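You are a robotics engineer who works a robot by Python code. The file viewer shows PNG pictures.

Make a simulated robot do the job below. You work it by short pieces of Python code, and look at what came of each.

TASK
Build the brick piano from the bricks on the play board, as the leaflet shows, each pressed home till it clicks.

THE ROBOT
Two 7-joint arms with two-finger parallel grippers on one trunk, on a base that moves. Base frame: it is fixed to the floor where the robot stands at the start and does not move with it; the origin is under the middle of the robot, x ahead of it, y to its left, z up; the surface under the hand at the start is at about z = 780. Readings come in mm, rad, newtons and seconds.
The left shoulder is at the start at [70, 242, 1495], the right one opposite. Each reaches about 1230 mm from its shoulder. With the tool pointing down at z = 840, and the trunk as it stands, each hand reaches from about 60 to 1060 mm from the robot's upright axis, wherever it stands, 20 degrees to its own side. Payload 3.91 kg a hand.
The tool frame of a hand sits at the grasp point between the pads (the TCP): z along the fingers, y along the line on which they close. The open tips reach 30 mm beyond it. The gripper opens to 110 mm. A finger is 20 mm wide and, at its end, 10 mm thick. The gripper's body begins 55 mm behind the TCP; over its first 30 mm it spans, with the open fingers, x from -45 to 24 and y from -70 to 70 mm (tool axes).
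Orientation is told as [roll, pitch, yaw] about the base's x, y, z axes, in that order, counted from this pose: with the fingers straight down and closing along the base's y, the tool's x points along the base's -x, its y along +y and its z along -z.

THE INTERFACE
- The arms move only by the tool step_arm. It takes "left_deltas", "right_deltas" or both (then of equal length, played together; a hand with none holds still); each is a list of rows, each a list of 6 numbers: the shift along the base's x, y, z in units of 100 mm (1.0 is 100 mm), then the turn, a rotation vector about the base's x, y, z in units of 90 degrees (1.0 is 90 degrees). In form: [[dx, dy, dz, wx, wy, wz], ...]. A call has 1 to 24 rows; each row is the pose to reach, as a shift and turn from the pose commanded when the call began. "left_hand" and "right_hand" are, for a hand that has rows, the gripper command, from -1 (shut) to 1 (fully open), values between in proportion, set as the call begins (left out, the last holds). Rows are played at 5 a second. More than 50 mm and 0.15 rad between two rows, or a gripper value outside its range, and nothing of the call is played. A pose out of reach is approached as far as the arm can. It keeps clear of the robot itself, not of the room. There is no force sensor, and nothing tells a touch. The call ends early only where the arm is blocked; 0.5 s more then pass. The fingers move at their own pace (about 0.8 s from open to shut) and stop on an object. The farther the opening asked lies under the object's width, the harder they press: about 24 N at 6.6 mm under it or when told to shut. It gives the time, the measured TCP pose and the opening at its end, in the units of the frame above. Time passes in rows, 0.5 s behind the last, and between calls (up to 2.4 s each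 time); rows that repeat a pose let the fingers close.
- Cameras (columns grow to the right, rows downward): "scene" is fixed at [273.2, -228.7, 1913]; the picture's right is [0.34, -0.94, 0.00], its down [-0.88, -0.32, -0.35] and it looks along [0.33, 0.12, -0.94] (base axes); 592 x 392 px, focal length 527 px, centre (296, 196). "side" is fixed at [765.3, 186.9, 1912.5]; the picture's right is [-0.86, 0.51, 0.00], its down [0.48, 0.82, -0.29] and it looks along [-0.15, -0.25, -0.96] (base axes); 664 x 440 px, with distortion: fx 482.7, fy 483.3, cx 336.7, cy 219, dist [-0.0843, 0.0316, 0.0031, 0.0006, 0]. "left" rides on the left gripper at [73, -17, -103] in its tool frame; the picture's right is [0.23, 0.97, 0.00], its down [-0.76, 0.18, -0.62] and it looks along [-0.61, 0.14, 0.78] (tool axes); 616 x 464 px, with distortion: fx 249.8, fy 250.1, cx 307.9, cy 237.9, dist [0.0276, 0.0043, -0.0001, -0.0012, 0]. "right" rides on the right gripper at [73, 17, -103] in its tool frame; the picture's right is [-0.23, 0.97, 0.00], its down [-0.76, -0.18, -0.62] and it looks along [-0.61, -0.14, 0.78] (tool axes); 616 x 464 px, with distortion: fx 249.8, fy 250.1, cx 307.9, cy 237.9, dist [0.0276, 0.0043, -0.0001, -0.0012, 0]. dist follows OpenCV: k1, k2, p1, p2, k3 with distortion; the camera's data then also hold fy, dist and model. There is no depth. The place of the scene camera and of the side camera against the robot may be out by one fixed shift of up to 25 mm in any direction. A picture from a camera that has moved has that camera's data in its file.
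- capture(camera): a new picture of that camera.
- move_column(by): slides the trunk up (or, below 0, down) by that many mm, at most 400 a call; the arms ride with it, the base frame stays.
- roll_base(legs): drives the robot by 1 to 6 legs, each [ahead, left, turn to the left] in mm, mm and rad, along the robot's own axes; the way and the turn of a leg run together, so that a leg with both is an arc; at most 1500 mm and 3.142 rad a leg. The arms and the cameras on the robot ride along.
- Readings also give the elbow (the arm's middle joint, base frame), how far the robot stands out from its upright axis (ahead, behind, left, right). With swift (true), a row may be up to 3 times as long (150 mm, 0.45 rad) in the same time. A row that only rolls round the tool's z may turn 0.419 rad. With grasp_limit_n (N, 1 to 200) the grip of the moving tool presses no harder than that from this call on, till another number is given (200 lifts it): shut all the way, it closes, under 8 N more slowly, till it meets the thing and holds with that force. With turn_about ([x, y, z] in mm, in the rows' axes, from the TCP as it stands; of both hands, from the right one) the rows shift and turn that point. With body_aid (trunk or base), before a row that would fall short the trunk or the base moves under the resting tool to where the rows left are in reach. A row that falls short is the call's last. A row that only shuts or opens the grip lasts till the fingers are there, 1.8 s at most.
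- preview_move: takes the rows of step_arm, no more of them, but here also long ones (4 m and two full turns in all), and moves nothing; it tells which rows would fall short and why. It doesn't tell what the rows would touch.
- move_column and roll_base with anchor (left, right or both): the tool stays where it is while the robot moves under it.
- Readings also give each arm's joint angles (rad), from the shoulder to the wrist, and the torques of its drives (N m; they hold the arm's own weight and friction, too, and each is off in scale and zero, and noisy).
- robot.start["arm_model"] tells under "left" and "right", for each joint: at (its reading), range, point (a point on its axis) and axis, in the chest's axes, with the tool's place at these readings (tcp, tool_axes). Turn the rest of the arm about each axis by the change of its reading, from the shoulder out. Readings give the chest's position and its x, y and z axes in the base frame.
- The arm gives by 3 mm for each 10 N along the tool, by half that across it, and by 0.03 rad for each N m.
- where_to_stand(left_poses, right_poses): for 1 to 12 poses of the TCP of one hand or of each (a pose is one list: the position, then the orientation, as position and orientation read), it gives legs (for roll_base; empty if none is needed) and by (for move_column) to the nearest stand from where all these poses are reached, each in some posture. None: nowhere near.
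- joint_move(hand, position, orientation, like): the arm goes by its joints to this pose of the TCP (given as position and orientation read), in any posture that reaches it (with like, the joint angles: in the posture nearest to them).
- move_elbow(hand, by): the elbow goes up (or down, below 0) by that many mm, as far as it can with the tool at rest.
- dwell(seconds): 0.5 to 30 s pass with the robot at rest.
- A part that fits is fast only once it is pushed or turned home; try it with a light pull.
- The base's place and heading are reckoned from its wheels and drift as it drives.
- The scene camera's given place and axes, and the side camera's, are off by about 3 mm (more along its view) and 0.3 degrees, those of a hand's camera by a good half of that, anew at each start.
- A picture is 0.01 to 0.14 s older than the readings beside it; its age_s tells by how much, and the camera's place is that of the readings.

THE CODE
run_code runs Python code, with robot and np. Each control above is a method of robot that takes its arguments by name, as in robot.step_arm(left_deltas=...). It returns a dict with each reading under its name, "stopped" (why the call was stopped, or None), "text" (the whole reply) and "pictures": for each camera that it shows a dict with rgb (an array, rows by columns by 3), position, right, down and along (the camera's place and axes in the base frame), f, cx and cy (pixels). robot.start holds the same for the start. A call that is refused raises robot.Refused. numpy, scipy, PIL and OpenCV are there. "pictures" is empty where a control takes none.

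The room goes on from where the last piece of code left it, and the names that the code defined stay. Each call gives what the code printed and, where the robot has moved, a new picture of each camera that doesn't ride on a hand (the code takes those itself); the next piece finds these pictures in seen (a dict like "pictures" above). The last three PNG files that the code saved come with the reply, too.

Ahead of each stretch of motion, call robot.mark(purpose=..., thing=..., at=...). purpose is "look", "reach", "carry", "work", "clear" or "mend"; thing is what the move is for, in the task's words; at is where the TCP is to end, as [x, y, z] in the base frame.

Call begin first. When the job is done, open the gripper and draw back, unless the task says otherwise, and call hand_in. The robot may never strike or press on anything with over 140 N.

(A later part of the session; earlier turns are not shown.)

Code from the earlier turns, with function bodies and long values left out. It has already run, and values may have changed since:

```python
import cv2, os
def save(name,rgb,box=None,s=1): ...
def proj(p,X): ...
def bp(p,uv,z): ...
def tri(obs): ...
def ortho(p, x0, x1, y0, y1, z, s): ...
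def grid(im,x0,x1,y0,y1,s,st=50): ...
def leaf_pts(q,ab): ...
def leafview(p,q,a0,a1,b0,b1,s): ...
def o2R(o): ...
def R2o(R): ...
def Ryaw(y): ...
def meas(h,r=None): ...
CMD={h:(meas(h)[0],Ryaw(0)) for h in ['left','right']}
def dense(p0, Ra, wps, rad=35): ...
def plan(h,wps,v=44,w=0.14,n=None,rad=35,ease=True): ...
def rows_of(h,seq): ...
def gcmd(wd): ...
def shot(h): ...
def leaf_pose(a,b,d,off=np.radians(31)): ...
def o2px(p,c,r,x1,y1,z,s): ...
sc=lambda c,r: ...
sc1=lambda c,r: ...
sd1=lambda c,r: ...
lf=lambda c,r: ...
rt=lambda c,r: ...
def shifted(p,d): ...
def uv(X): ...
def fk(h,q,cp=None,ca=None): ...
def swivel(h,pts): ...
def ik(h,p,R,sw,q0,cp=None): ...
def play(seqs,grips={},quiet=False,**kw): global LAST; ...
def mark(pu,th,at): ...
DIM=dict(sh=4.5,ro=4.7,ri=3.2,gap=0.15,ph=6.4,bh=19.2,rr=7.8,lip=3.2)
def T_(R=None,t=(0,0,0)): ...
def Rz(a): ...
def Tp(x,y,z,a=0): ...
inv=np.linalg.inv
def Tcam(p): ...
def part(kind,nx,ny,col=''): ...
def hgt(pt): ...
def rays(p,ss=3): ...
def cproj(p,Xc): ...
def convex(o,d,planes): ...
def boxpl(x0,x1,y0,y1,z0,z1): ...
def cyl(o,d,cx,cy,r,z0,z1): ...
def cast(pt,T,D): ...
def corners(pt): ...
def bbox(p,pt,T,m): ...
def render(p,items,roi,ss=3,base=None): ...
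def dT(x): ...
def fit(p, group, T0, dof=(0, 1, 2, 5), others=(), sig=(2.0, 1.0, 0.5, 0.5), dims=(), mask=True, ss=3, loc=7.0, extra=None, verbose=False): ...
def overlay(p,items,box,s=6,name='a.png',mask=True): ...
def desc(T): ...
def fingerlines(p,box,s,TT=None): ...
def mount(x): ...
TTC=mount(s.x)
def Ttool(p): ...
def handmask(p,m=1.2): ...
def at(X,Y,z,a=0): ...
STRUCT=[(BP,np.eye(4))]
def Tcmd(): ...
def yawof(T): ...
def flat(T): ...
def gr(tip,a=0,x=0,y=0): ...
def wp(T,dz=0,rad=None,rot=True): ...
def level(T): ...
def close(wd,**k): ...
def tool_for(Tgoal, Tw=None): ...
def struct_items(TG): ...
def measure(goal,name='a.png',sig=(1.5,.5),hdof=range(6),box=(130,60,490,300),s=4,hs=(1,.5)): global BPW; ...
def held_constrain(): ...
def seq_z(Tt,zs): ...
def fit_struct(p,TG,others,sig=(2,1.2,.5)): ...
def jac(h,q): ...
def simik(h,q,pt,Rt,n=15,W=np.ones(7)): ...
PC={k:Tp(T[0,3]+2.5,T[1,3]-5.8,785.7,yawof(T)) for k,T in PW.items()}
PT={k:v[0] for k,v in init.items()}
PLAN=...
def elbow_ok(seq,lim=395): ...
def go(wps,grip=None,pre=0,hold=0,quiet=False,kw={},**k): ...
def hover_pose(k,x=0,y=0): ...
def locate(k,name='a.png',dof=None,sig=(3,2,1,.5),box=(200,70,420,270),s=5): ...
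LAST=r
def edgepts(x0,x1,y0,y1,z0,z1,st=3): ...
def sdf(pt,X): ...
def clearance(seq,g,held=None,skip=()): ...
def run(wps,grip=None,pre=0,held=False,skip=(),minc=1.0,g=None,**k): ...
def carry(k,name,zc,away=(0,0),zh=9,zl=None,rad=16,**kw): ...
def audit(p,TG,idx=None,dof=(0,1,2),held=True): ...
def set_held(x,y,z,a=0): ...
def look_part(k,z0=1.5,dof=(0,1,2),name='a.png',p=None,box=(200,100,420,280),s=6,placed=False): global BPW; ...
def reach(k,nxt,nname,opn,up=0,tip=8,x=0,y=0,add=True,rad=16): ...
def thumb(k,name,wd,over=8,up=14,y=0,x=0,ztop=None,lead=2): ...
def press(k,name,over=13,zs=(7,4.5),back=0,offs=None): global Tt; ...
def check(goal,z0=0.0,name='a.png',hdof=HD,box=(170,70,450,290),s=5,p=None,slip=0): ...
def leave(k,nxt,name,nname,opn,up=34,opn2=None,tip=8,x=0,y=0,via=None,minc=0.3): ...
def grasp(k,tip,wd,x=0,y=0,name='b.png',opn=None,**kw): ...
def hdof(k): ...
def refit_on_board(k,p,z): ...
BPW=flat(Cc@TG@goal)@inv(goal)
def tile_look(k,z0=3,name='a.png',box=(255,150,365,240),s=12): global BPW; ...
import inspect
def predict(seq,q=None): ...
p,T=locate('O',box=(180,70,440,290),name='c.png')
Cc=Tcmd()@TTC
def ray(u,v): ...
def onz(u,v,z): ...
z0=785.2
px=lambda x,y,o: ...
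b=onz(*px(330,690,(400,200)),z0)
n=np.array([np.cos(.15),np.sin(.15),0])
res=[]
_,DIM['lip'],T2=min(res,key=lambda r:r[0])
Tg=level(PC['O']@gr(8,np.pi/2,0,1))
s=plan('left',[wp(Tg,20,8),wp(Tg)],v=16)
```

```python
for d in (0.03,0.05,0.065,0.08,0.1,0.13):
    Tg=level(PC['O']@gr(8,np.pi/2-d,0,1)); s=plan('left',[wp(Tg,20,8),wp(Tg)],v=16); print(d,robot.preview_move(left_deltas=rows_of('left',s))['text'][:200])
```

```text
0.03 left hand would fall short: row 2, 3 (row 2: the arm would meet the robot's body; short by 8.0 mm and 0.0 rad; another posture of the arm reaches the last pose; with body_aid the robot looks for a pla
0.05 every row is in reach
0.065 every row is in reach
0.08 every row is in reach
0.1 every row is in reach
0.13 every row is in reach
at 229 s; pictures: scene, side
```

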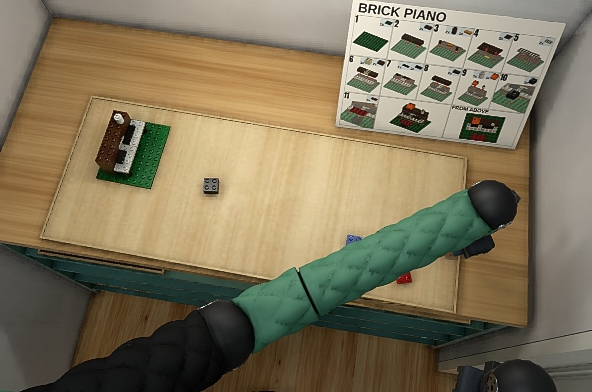

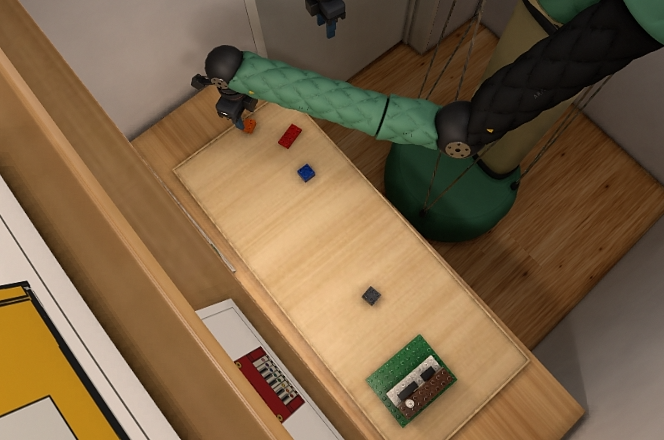

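```python
DIM['lip']=6.4; refit_on_board('O',p,785.4)
PC['O']=PC['O']@T_(Rz(-0.072),(0,0,0))
p=grasp('O',8,22,y=1.5)
```

```text
O [671.92, -451.22, 785.4, 0.0, 0.0, 0.6941]
3 rows, clearance {'finger': (79.3, 'R', 2)} elbow -144.0
left at [ 670.4 -451.2  823.8] ori [ 1.000e-03 -3.000e-03  2.198e+00] err [-0.6 -1.2  0.4] [0.002 0.003 0.005] grip 43.5 t 230.0 elbow [ 295. -143. 1021.] q [0.424, -0.143, -0.796, 1.244, 0.204, -1.639, 2.998] tq [39.66, -16.28, -1.82, 8.36, -0.48, 0.05, 0.48]
left at [ 669.7 -448.5  824.9] ori [ 1.000e-03 -3.000e-03  2.198e+00] err [-1.3  1.5  1.5] [0.002 0.003 0.005] grip 30.8 t 230.6 elbow [ 294. -141. 1020.] q [0.424, -0.141, -0.796, 1.244, 0.206, -1.639, 2.997] tq [40.92, -17.62, -2.69, 8.19, -0.32, 0.03, 0.53]
in hand [0.15, 2.36, 37.19, 0.0, 0.0, 1.5982] 4.4
at 231 s; pictures: scene, side, b.png
```

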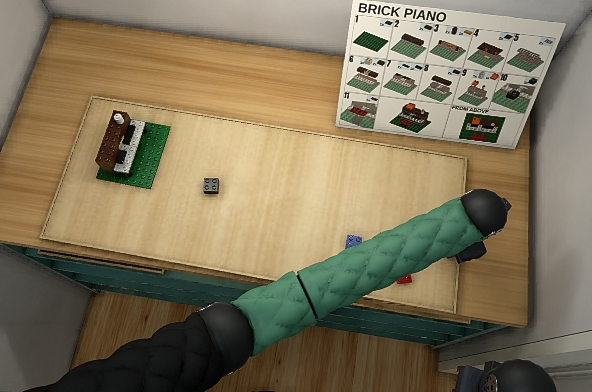

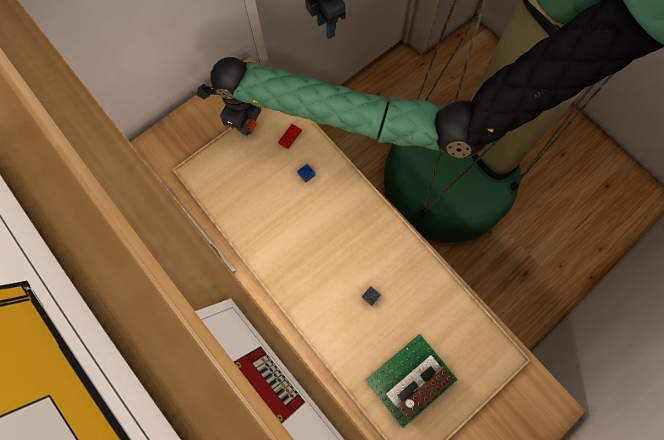

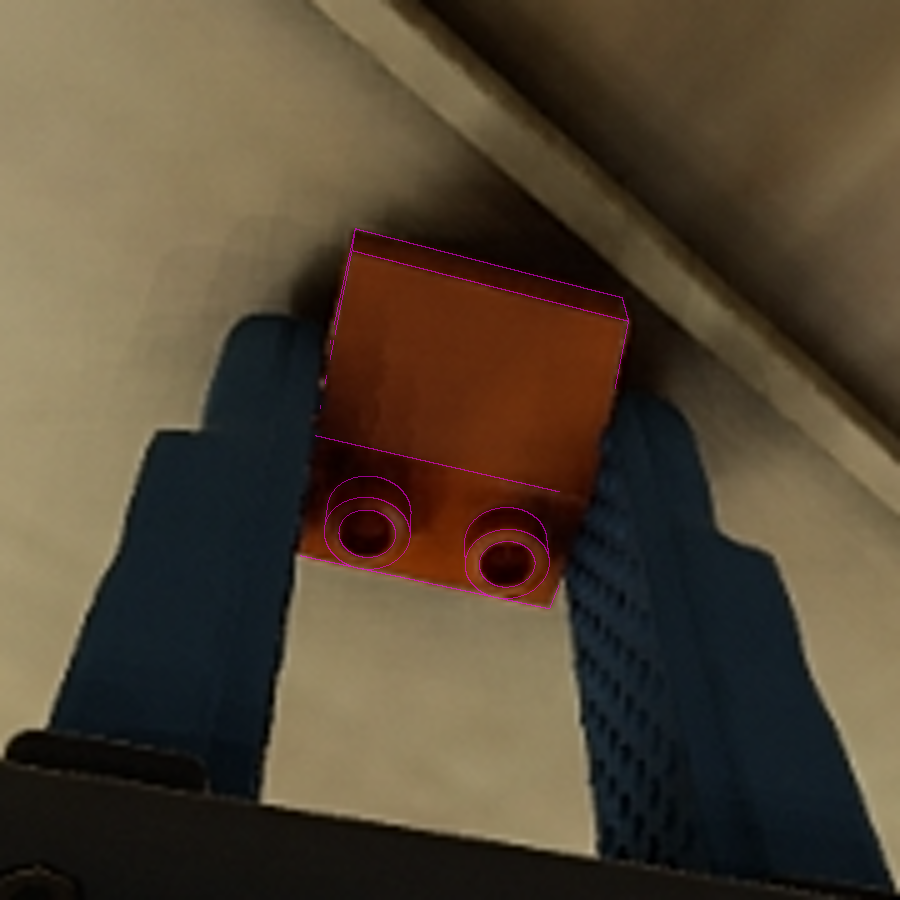

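```python
goal=PLAN['O'][0]; Ta=tool_for(goal); T0=Tcmd()
s=plan('left',[wp(T0,Ta[2,3]+28-T0[2,3],24,False),wp(Ta,28,16),wp(Ta,9)]); print(len(s),predict(s)[-1]); 
r=robot.preview_move(left_deltas=rows_of('left',s[:24])); print(r['text'][:300])
if 'every row' in r['text']:
    carry('O','orange slope brick',28)
    E,p,TG=measure(goal,hdof=hdof('O'))
```

```text
22 (array([ 0.05084204,  0.88426665, -0.25578289,  1.71559478,  0.86742523,
       -1.52004315,  2.01078131]), array([ 184.,  396., 1147.]))
every row is in reach
Traceback (most recent call last):
  File "code109", line 5, in <module>
    carry('O','orange slope brick',28)
    ~~~~~^^^^^^^^^^^^^^^^^^^^^^^^^^^^^
  File "code29", line 55, in carry
    run([wp(T0,zl,24,False),wp(Ta,zc,rad),wp(Ta,zh)],held=True,**kw)
    ~~~^^^^^^^^^^^^^^^^^^^^^^^^^^^^^^^^^^^^^^^^^^^^^^^^^^^^^^^^^^^^^
  File "code29", line 40, in run
    s=plan('left',wps,**k); gw=g or grip or LAST['left_grip_width']; c=clearance(s,gw,held,skip); e=elbow_ok(s); print(len(s),'rows, clearance',c,'elbow',e)
                                                                                                    ~~~~~~~~^^^
  File "code28", line 6, in elbow_ok
    if mx>lim: raise RuntimeError('elbow would reach %d'%mx)
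               ^^^^^^^^^^^^^^^^^^^^^^^^^^^^^^^^^^^^^^^^^^^^^
RuntimeError: elbow would reach 399
at 231 s; pictures: scene, side
```

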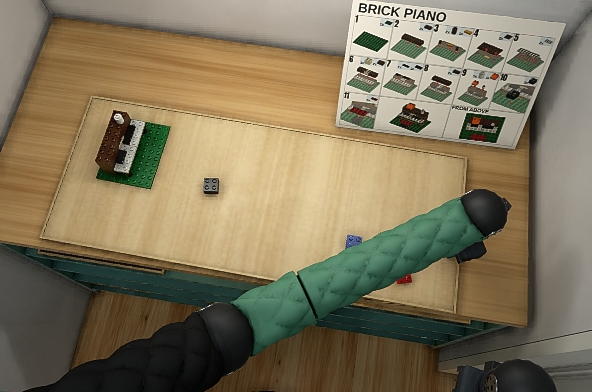

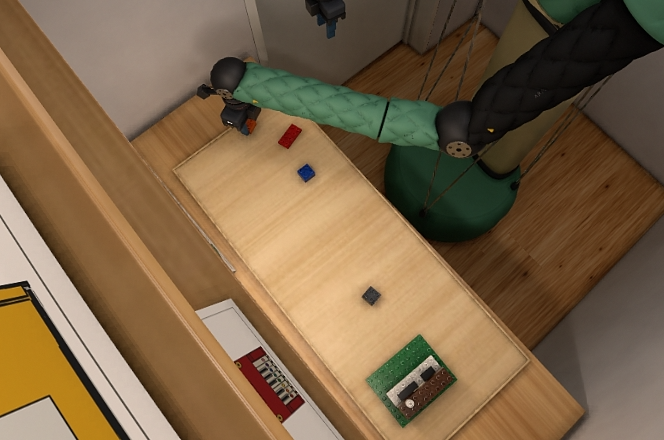

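```python
Tm=Ta.copy(); f=0.85; Tm[:2,3]=T0[:2,3]+(Ta[:2,3]-T0[:2,3])*f
s=plan('left',[wp(T0,Ta[2,3]+28-T0[2,3],24,False),wp(Tm,28)]); o=predict(s); print(Tm[:3,3],len(s),o[-1])
# self-motion at the pause: elbow height vs. later elbow positions
q=o[-1][0].copy(); off=fk('left',np.array(LAST['left_joint angles']))[0]-meas('left')[0]; pm,Rm=s[-1]
TN=level(BPW@PLAN['N'][0]@gr(8,np.pi/2)); TR=level(BPW@PLAN['R'][0]@gr(8,0))
for i in range(9):
    sv=CMD['left']; CMD['left']=(pm,Rm)
    e=[predict(plan('left',[wp(T_2)]),q)[-1][1][1] for T_2 in (Ta,TN,TR)]; CMD['left']=sv
    print(q.round(2),uv(fk('left',q)[2][3])[0],e)
    q[1]-=0.08; q[2]+=0.08; q=simik('left',q,pm+off,Rm,n=6)
```

```text
[621.03483537 197.75971448 893.74878447] 19 (array([ 0.12656665,  0.79082393, -0.35239333,  1.82964825,  0.78733748,
       -1.63083403,  2.16747436]), array([ 208.,  355., 1113.]))
[ 0.13  0.79 -0.35  1.83  0.79 -1.63  2.17] [ 208.  355. 1113.] [np.float64(395.0), np.float64(330.0), np.float64(384.0)]
[ 0.11  0.75 -0.31  1.83  0.76 -1.66  2.14] [ 201.  342. 1099.] [np.float64(383.0), np.float64(319.0), np.float64(380.0)]
[ 0.09  0.72 -0.26  1.83  0.72 -1.69  2.11] [ 195.  329. 1086.] [np.float64(370.0), np.float64(308.0), np.float64(376.0)]
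[ 0.08  0.68 -0.22  1.83  0.69 -1.72  2.07] [ 189.  314. 1073.] [np.float64(357.0), np.float64(296.0), np.float64(371.0)]
[ 0.07  0.64 -0.18  1.83  0.65 -1.74  2.04] [ 183.  299. 1060.] [np.float64(343.0), np.float64(283.0), np.float64(366.0)]
[ 0.06  0.6  -0.14  1.83  0.62 -1.77  2.  ] [ 178.  284. 1049.] [np.float64(328.0), np.float64(270.0), np.float64(360.0)]
[ 0.06  0.56 -0.11  1.83  0.58 -1.79  1.97] [ 174.  268. 1038.] [np.float64(313.0), np.float64(257.0), np.float64(355.0)]
[ 0.05  0.52 -0.07  1.83  0.54 -1.81  1.93] [ 170.  252. 1028.] [np.float64(298.0), np.float64(243.0), np.float64(348.0)]
[ 0.05  0.49 -0.04  1.83  0.51 -1.83  1.9 ] [ 167.  235. 1018.] [np.float64(282.0), np.float64(229.0), np.float64(342.0)]
at 231 s; pictures: none, as the robot has not moved
```

```python
mark('carry','orange slope brick',Ta[:3,3])
run([wp(T0,Ta[2,3]+28-T0[2,3],24,False),wp(Tm,28)],held=True)
if not LAST['stopped']:
    ez=LAST['left_elbow'][2]; by=float(np.clip(1022-ez,-110,0)); print('by',by)
    if by<-20:
        LAST=robot.move_elbow(hand='left',by=by); print(LAST['stopped'],uv(np.array(LAST['left_elbow']))[0],LAST['left_joint angles'],meas('left')[0]-CMD['left'][0],LAST['left_grip_width'])
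```

```text
19 rows, clearance {'finger': (78.9, 'R', 0), 'part': (74.4, 'N', 14)} elbow 355.0
left at [620.3 198.4 922.5] ori [ 0.005 -0.003  1.739] err [-0.7  0.6  0.8] [0.002 0.005 0.003] grip 30.6 t 235.6 elbow [ 204.  346. 1100.] q [0.108, 0.757, -0.312, 1.84, 0.75, -1.663, 2.152] tq [27.31, 17.05, 6.55, 4.11, -0.28, 0.15, 0.51]
by -78.20000000000005
None [ 168.  240. 1022.] [0.047, 0.496, -0.051, 1.841, 0.515, -1.826, 1.915] [-0.63483537  0.44028552  0.85121553] 30.6
at 237 s; pictures: scene, side
```

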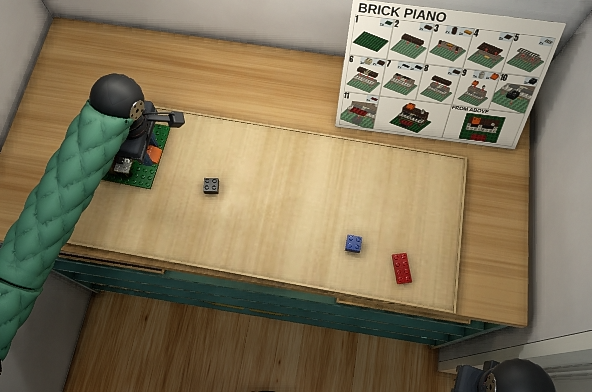

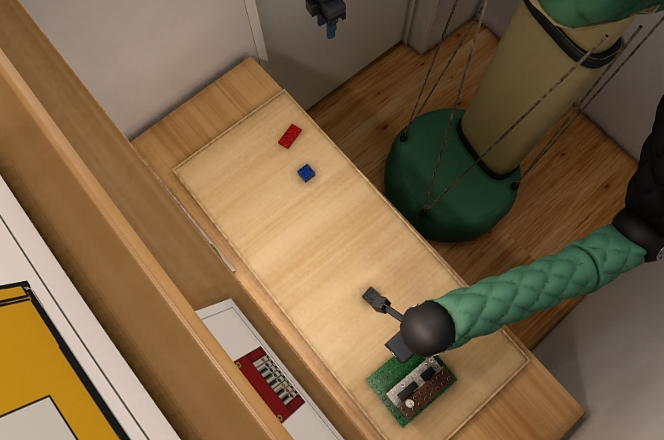

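```python
E,p,TG=measure(goal,hdof=hdof('O'),box=(150,100,450,300),s=5)
save('b.png',p['rgb'],(150,100,450,300),5)
audit(p,TG,dof=(2,))
```

```text
held [0.18, 2.26, 37.52, 0.0, 0.0, 1.5915] 6.5 plate [648.67, 281.29, 785.64, -0.0004, 0.0028, 0.1366] 10.4
part vs seat [-7.19, -113.28, 28.05, 0.0004, -0.0028, 0.0079]
part 1 brick off its seat by None
part 2 brick off its seat by None
part 3 round off its seat by None
part 4 round off its seat by ([0.0, 0.0, -1.61, 0.0, 0.0, 0.0], array([0.28], dtype=float32))
part 5 tile off its seat by None
part 6 plate off its seat by None
part 7 plate off its seat by ([0.0, -0.0, -0.57, 0.0, 0.0, 0.0], array([0.05], dtype=float32))
part 8 plate off its seat by ([-0.0, 0.0, -0.5, 0.0, 0.0, 0.0], array([0.05], dtype=float32))
part 9 plate off its seat by ([0.0, -0.0, -0.0, 0.0, 0.0, 0.0], array([0.02], dtype=float32))
Traceback (most recent call last):
  File "code112", line 3, in <module>
    audit(p,TG,dof=(2,))
    ~~~~~^^^^^^^^^^^^^^^
  File "code30", line 5, in audit
    T2,inf=fit(p,[(pt,np.eye(4))],TG@T,others=oth,sig=(1,.5),dof=dof)
           ~~~^^^^^^^^^^^^^^^^^^^^^^^^^^^^^^^^^^^^^^^^^^^^^^^^^^^^^^^
  File "code17", line 121, in fit
    return T,dict(rms=round(float(e.std()),1),sd=np.sqrt(np.diag(inv(Hs)))*e.std()*2,S=S,I=I,m=m,roi=roi,last=x)
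                                                                 ~~~^^^^
numpy.linalg.LinAlgError: Singular matrix
at 237 s; pictures: a.png, b.png
```

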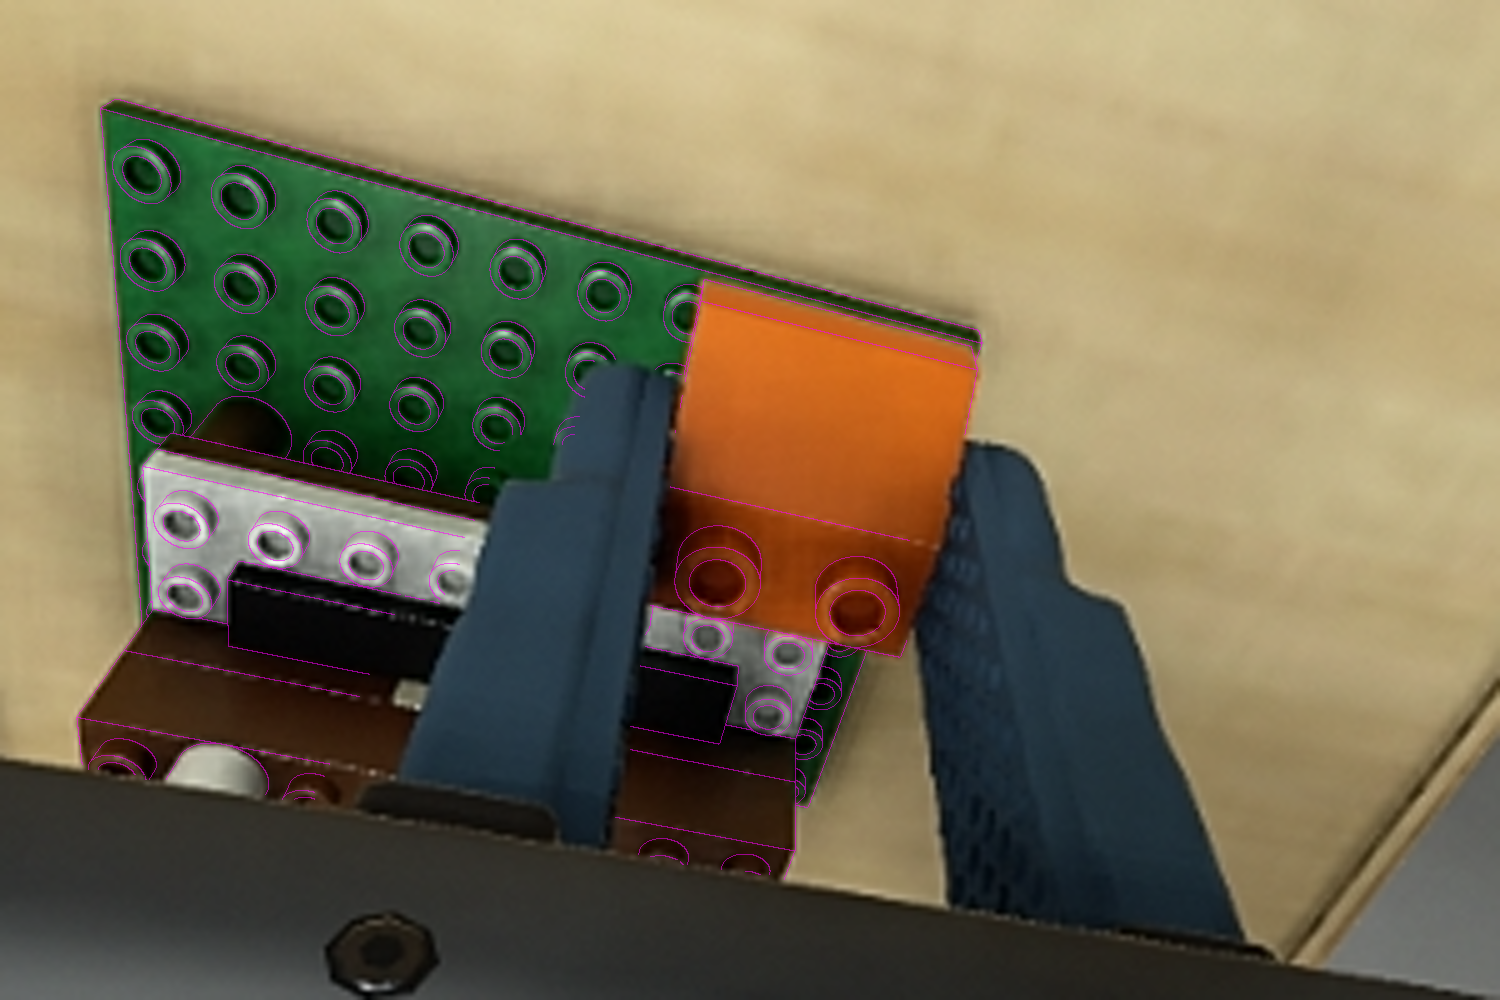

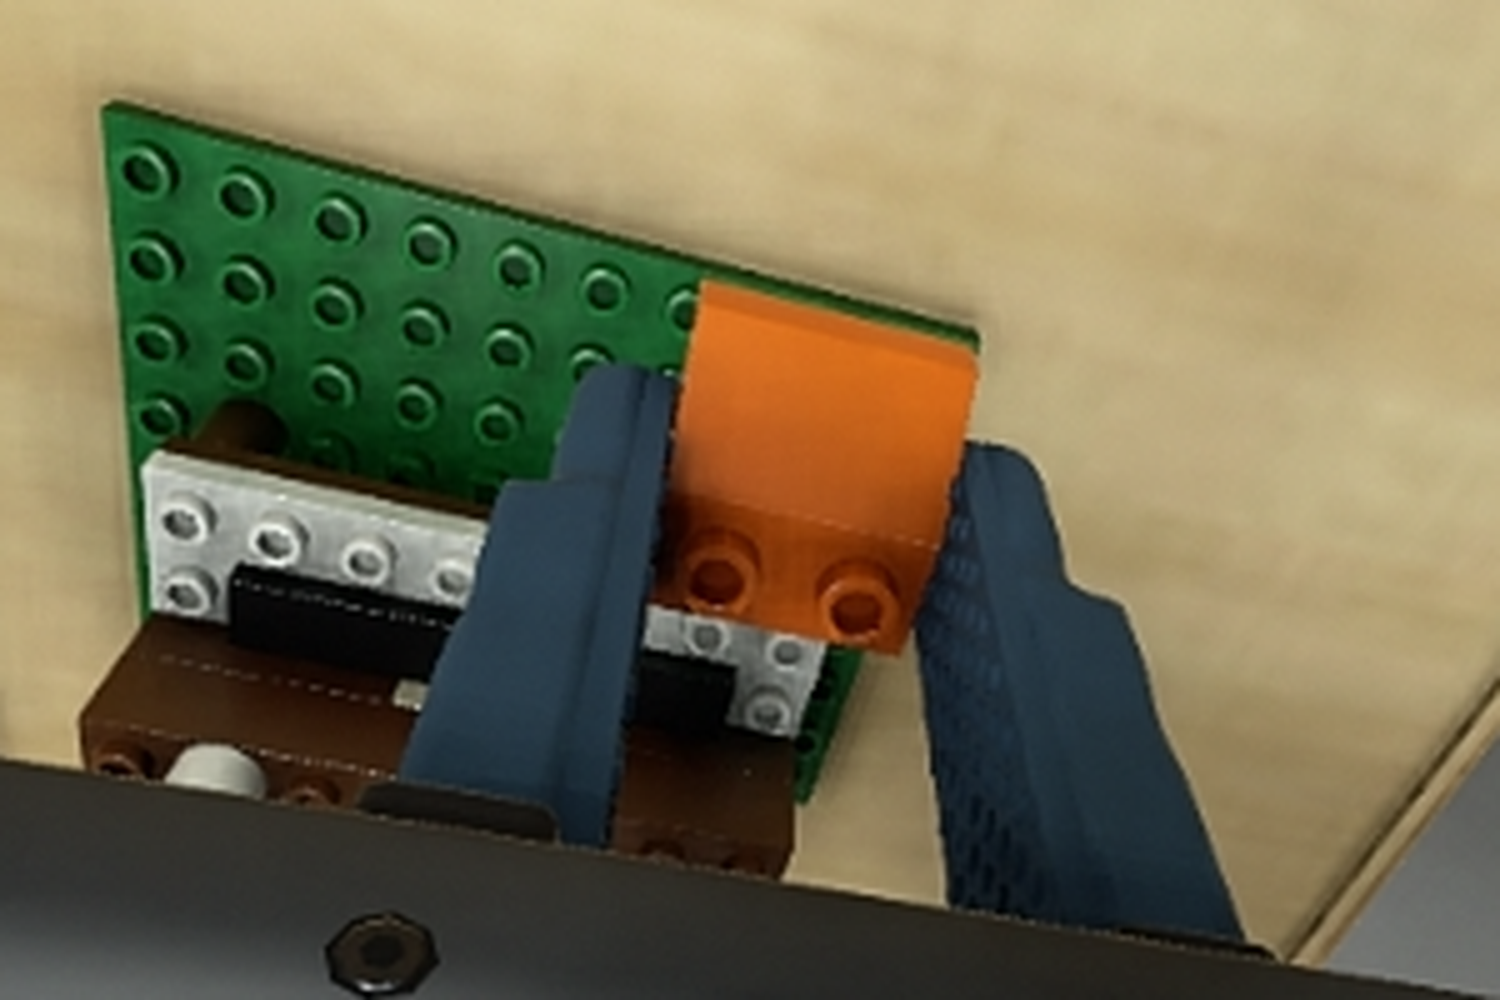

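```python
def audit2(p,TG,idx,dof=(2,),held=True):
    for i in idx:
        try: audit(p,TG,[i],dof,held)
        except Exception as e: print('part',i,'not seen')
audit2(p,TG,[13,14,15,16,17])
Ta=tool_for(goal); mark('carry','orange slope brick',Ta[:3,3]); run([wp(Ta,24,16),wp(Ta,9)],held=True,v=36)
E,p,TG=measure(goal,hdof=hdof('O'),box=(150,70,450,290)); audit2(p,TG,[8,9,13,14,15,16,17])
```

```text
part 13 tile off its seat by ([0.0, 0.0, 0.19, 0.0, 0.0, 0.0], array([0.06], dtype=float32))
part 14 tile off its seat by ([0.0, -0.0, 0.23, 0.0, 0.0, 0.0], array([0.06], dtype=float32))
part 15 brick off its seat by ([0.0, -0.0, -1.06, 0.0, 0.0, 0.0], array([0.1], dtype=float32))
part 16 brick off its seat by ([0.0, -0.0, 0.55, 0.0, 0.0, 0.0], array([0.04], dtype=float32))
part 17 round off its seat by ([0.0, -0.0, 0.67, 0.0, 0.0, 0.0], array([0.05], dtype=float32))
5 rows, clearance {'finger': (12.0, 'S15', 4), 'part': (4.5, 'S15', 4)} elbow 294.0
left at [610.9 311.4 905.5] ori [0.   0.   1.73] err [-1.8  0.5  2.9] [0.    0.    0.002] grip 30.6 t 238.5 elbow [ 155.  287. 1046.] q [0.007, 0.579, 0.063, 1.73, 0.585, -1.74, 1.766] tq [25.04, 18.05, 3.02, 7.04, -0.18, -0.09, 0.42]
held [0.13, 2.6, 36.87, 0.0, 0.0, 1.5915] 5.8 plate [648.1, 280.76, 785.4, -0.0009, 0.002, 0.1369] 10.3
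part vs seat [0.73, 0.07, 9.94, 0.0009, -0.002, -0.0003]
part 8 plate off its seat by ([-0.0, 0.0, -0.29, 0.0, 0.0, -0.0], array([0.02], dtype=float32))
part 9 plate off its seat by ([-0.0, 0.0, 0.03, 0.0, 0.0, -0.0], array([0.01], dtype=float32))
part 13 tile off its seat by ([-0.0, 0.0, -0.04, 0.0, 0.0, -0.0], array([0.03], dtype=float32))
part 14 tile off its seat by ([0.0, 0.0, 0.39, 0.0, 0.0, -0.0], array([0.02], dtype=float32))
part 15 brick off its seat by ([-0.0, 0.0, 0.29, 0.0, 0.0, -0.0], array([0.02], dtype=float32))
part 16 brick off its seat by ([0.0, 0.0, -0.01, 0.0, 0.0, -0.0], array([0.01], dtype=float32))
part 17 round off its seat by ([0.0, 0.0, 0.11, 0.0, 0.0, -0.0], array([0.01], dtype=float32))
at 239 s; pictures: scene, side, a.png
```

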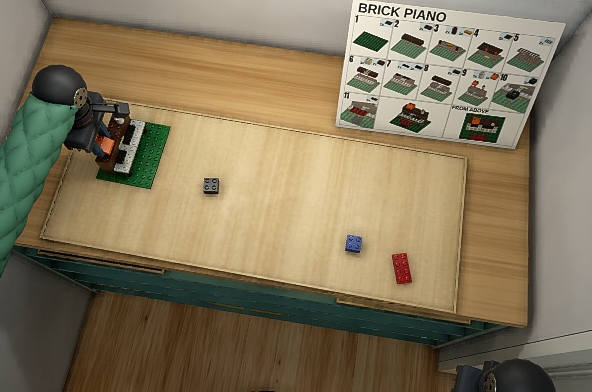

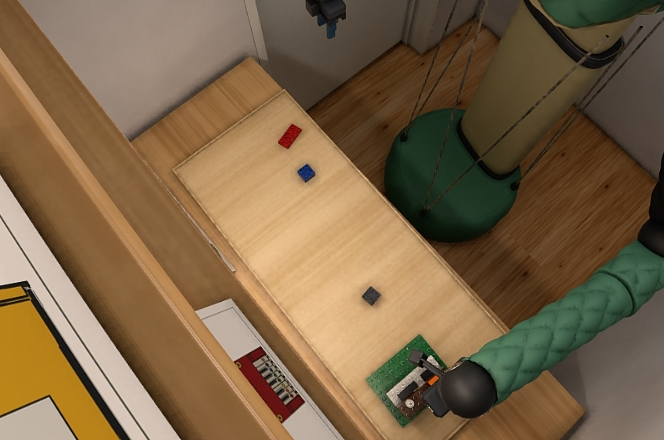

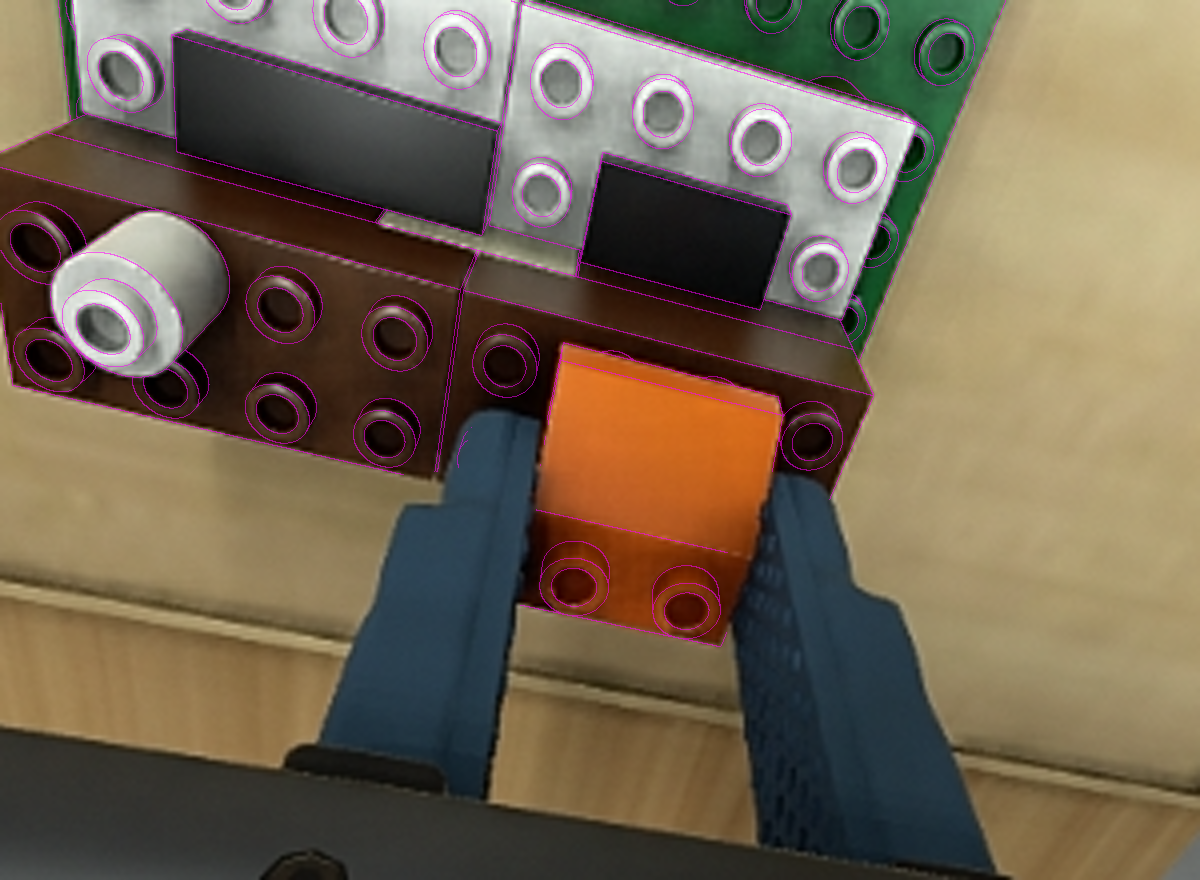

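```python
set_held(0.15,2.4,37.25,1.5915)
press('O','orange slope brick',over=11,back=-1.5)
E,p,TG=check(goal,0,hdof=hdof('O'),box=(200,70,420,260),s=6,slip=0.5)
```

```text
left at [611.7 311.4 896.6] ori [ 0.    -0.002  1.729] err [-0.3  0.8  5. ] [0.002 0.    0.001] grip 30.6 t 240.6 elbow [ 157.  287. 1042.] q [0.007, 0.581, 0.051, 1.716, 0.586, -1.723, 1.768] tq [17.36, 14.83, 0.68, 3.84, -0.48, 0.22, 0.48]
held [0.12, 2.3, 36.06, -0.0014, -0.0027, 1.5837] 5.4 plate [647.78, 281.54, 781.44, -0.0027, 0.0013, 0.1394] 9.8
height if centred 2.06 free [0.33, -0.88, 3.73, 0.0, 0.0, 0.0053]
at 241 s; pictures: scene, side, a.png
```

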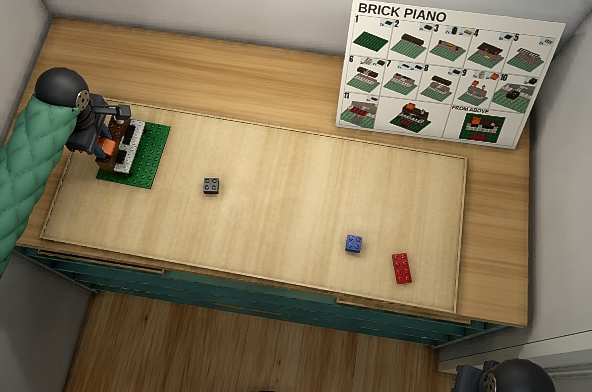

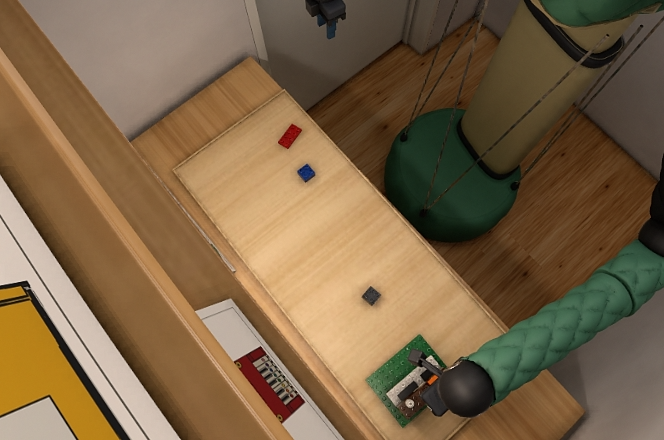

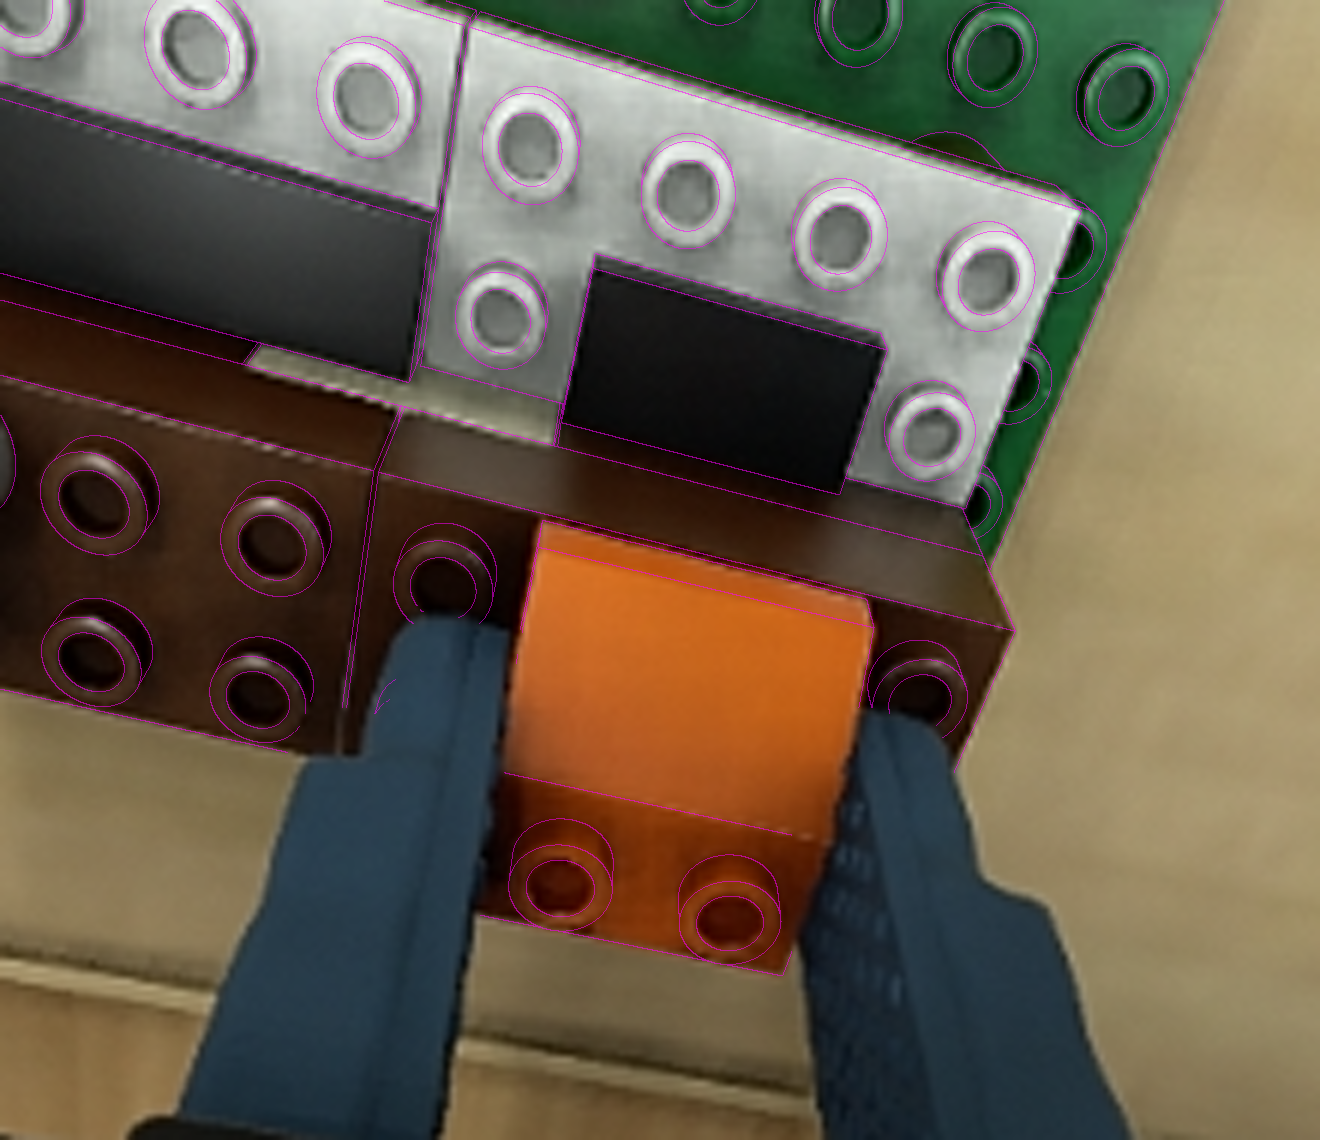

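```python
T0=Tcmd(); d=BPW[:3,:3]@np.array([-0.35,1.05,0]); mark('mend','orange slope brick',T0[:3,3]+d+[0,0,5.8])
R_=Rz(-0.004)@T0[:3,:3]
play({'left':[(T0[:3,3]+[0,0,5.8],T0[:3,:3]),(T0[:3,3]+d+[0,0,5.8],R_)]})
E,p,TG=measure(goal,hdof=hdof('O'),box=(200,70,420,260),s=6)
```

```text
left at [610.2 312.4 897. ] ori [0.    0.    1.732] err [-1.3  0.8 -0.4] [0.    0.    0.008] grip 30.6 t 241.5 elbow [ 154.  287. 1045.] q [0.0, 0.581, 0.056, 1.723, 0.586, -1.724, 1.77] tq [25.15, 19.32, 2.55, 6.5, -0.33, -0.1, 0.38]
held [0.11, 2.32, 36.05, -0.0014, -0.0027, 1.5832] 6.1 plate [648.09, 281.58, 787.06, -0.0002, 0.0017, 0.1371] 11.3
part vs seat [-0.44, 0.27, 3.83, -0.0026, -0.0004, 0.0042]
at 241 s; pictures: scene, side, a.png
```

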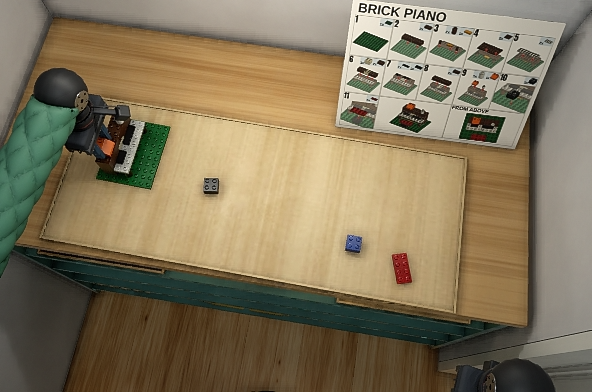

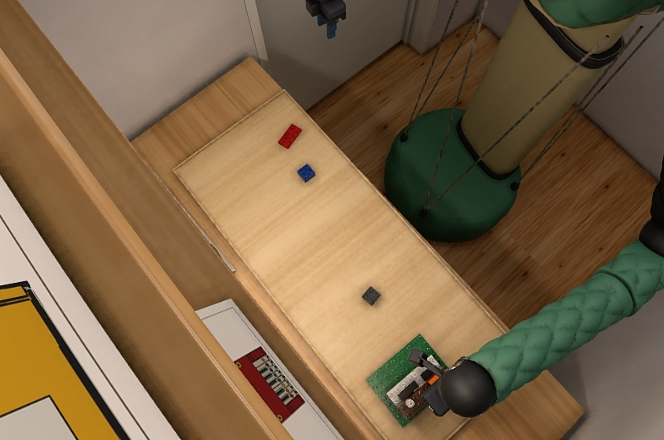

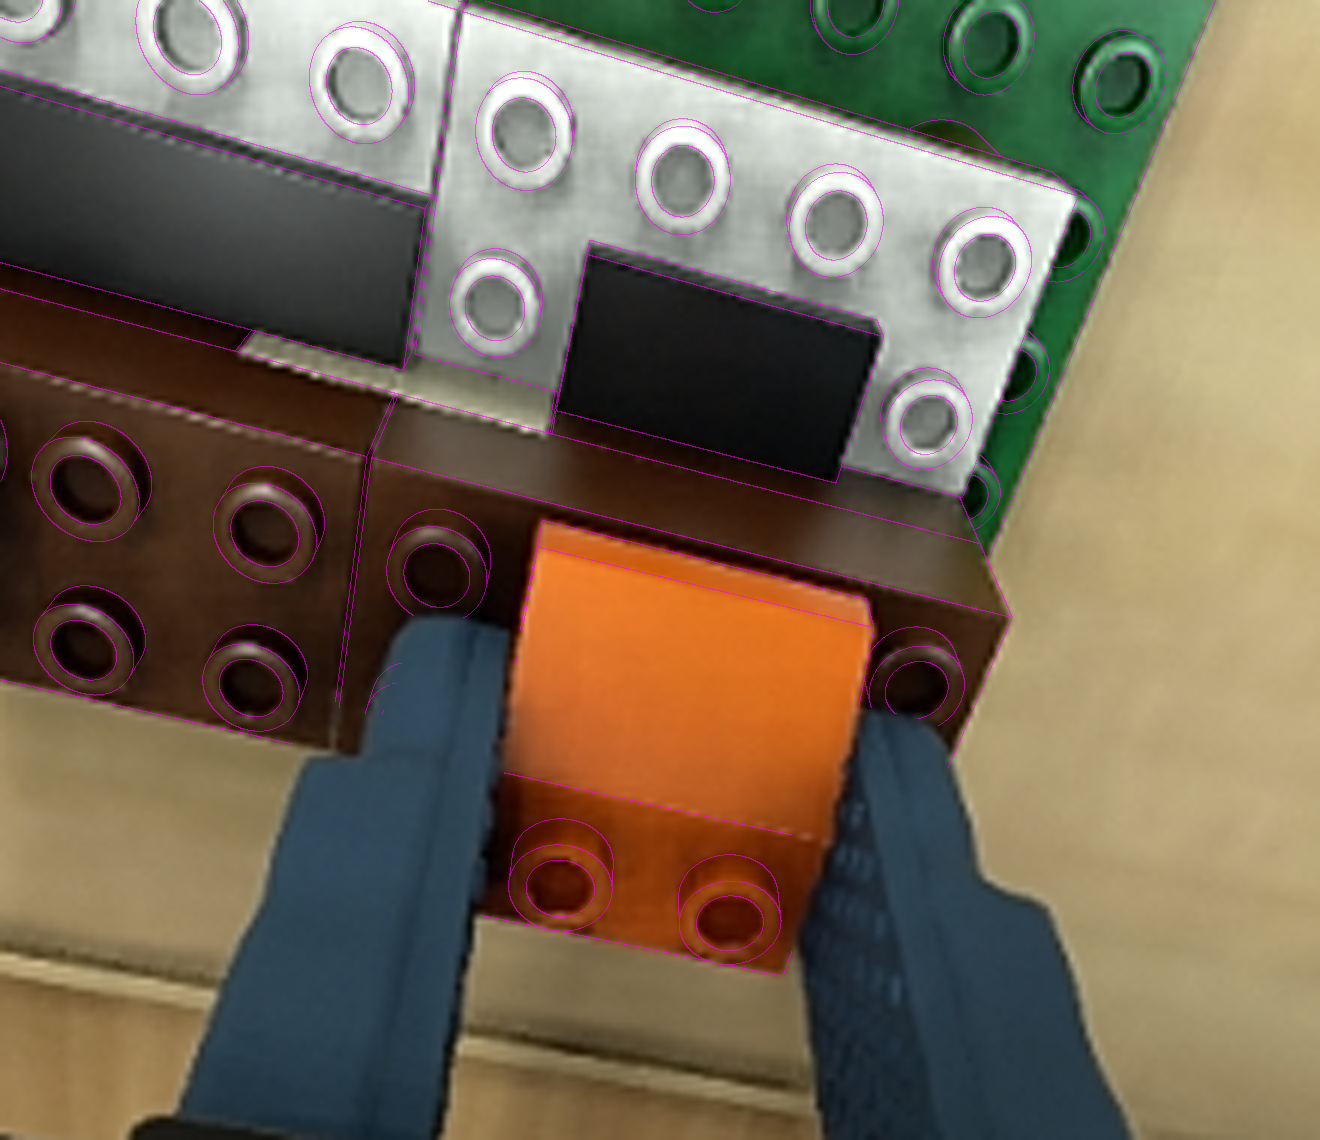

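```python
set_held(0.1,2.45,35.8,1.583)
press('O','orange slope brick',over=11.5,zs=(3.6,1.5),back=-1.8)
E,p,TG=check(goal,0,hdof=hdof('O'),box=(200,70,420,260),s=6,slip=0.0)
```

```text
left at [610.6 311.5 893.5] ori [-1.000e-03  2.000e-03  1.722e+00] err [-1.3  0.1  2. ] [-0.002 -0.001  0.002] grip 30.6 t 243.4 elbow [ 154.  287. 1045.] q [0.005, 0.579, 0.052, 1.71, 0.586, -1.717, 1.756] tq [22.39, 17.05, 2.26, 5.06, -0.54, 0.3, 0.5]
held [0.11, 2.57, 35.82, -0.0001, 0.0018, 1.5833] 5.5 plate [648.27, 281.7, 785.33, 0.0018, 0.0001, 0.139] 10.3
height if centred 0.03 free [-0.04, 0.05, -0.1, -0.0, 0.0, -0.0022]
at 243 s; pictures: scene, side, a.png
```

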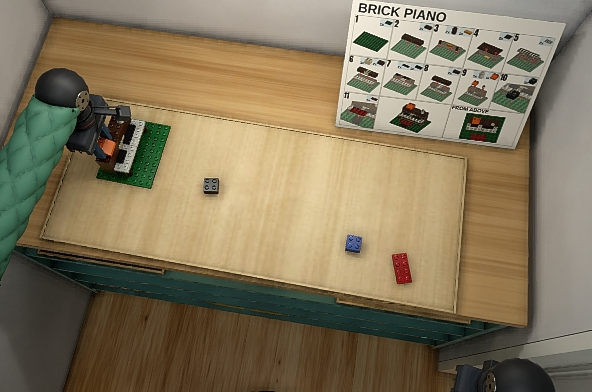

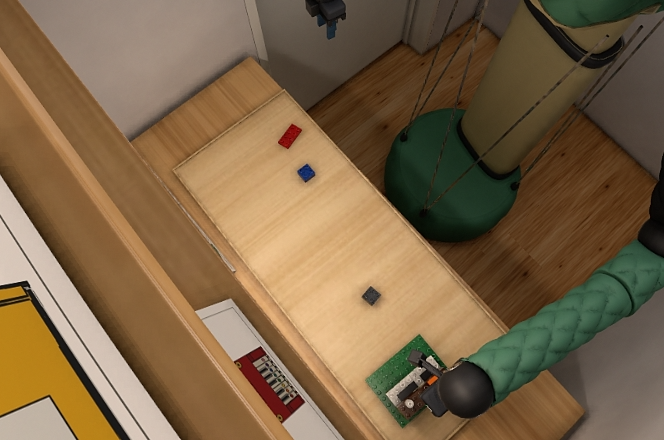

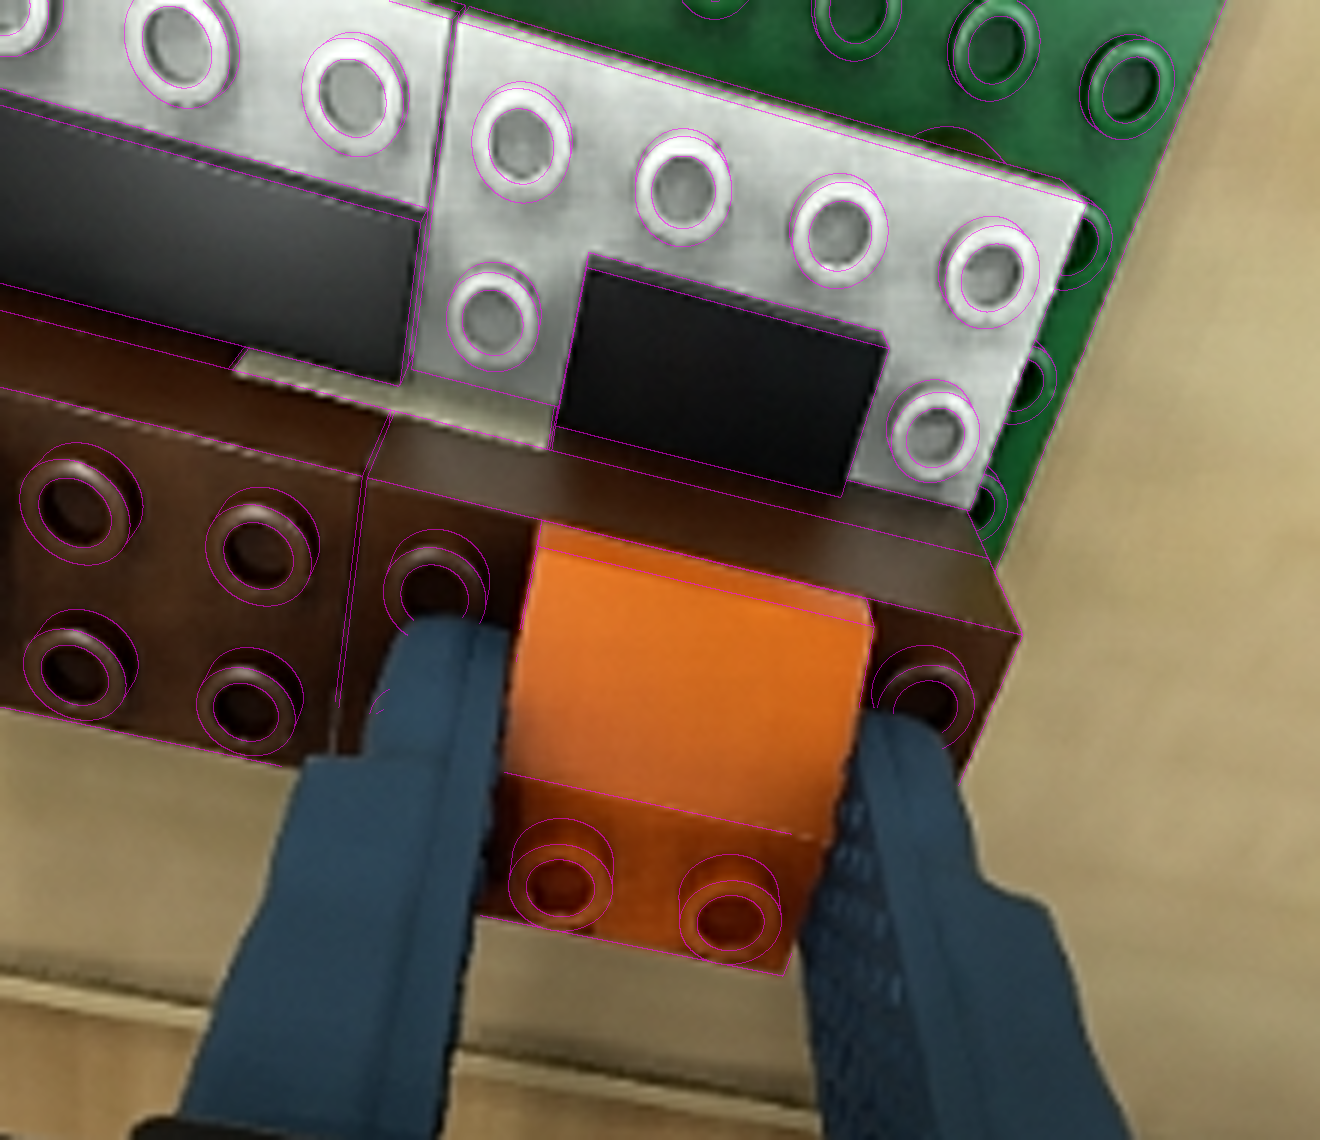

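```python
BPW=flat(Tcmd()@TTC@TG@goal)@inv(goal); print(desc(BPW))
STRUCT.append((PT['O'],PLAN['O'][0])); T0=Tcmd(); Hh=hover_pose('N')
mark('reach','black 2x2 brick',(PC['N']@gr(8,PLAN['N'][1]))[:3,3])
s=plan('left',[wp(T0,30,14,False),wp(Hh)]); print(len(s),clearance(s,46),elbow_ok(s))
play({'left':seq_z(T0,[0.8])+s},{'left':46})
p,T=locate('N',box=(180,70,440,290),name='c.png'); save('b.png',p['rgb'],s=2)
```

```text
[648.3, 281.58, 785.4, 0.0, 0.0, 0.139]
8 {'finger': (5.6, 'S15', 0)} 293.0
left at [628.5  79.5 862.3] ori [ 0.004 -0.004  1.909] err [-0.7  0.1  0.7] [0.002 0.005 0.004] grip 45.7 t 246.4 elbow [168. 153. 984.] q [0.065, 0.325, -0.161, 1.784, 0.337, -1.785, 2.129] tq [27.09, 6.93, 0.25, 8.87, -0.17, -0.07, 0.32]
N was [629.2, 79.38, 786.42, 0.0, 0.0, 0.3344] now [628.15, 79.74, 786.03, 0.0, 0.0, 0.323] 7.0 [0.01 0.02 0.04 0.  ]
at 246 s; pictures: scene, side, c.png, b.png
```

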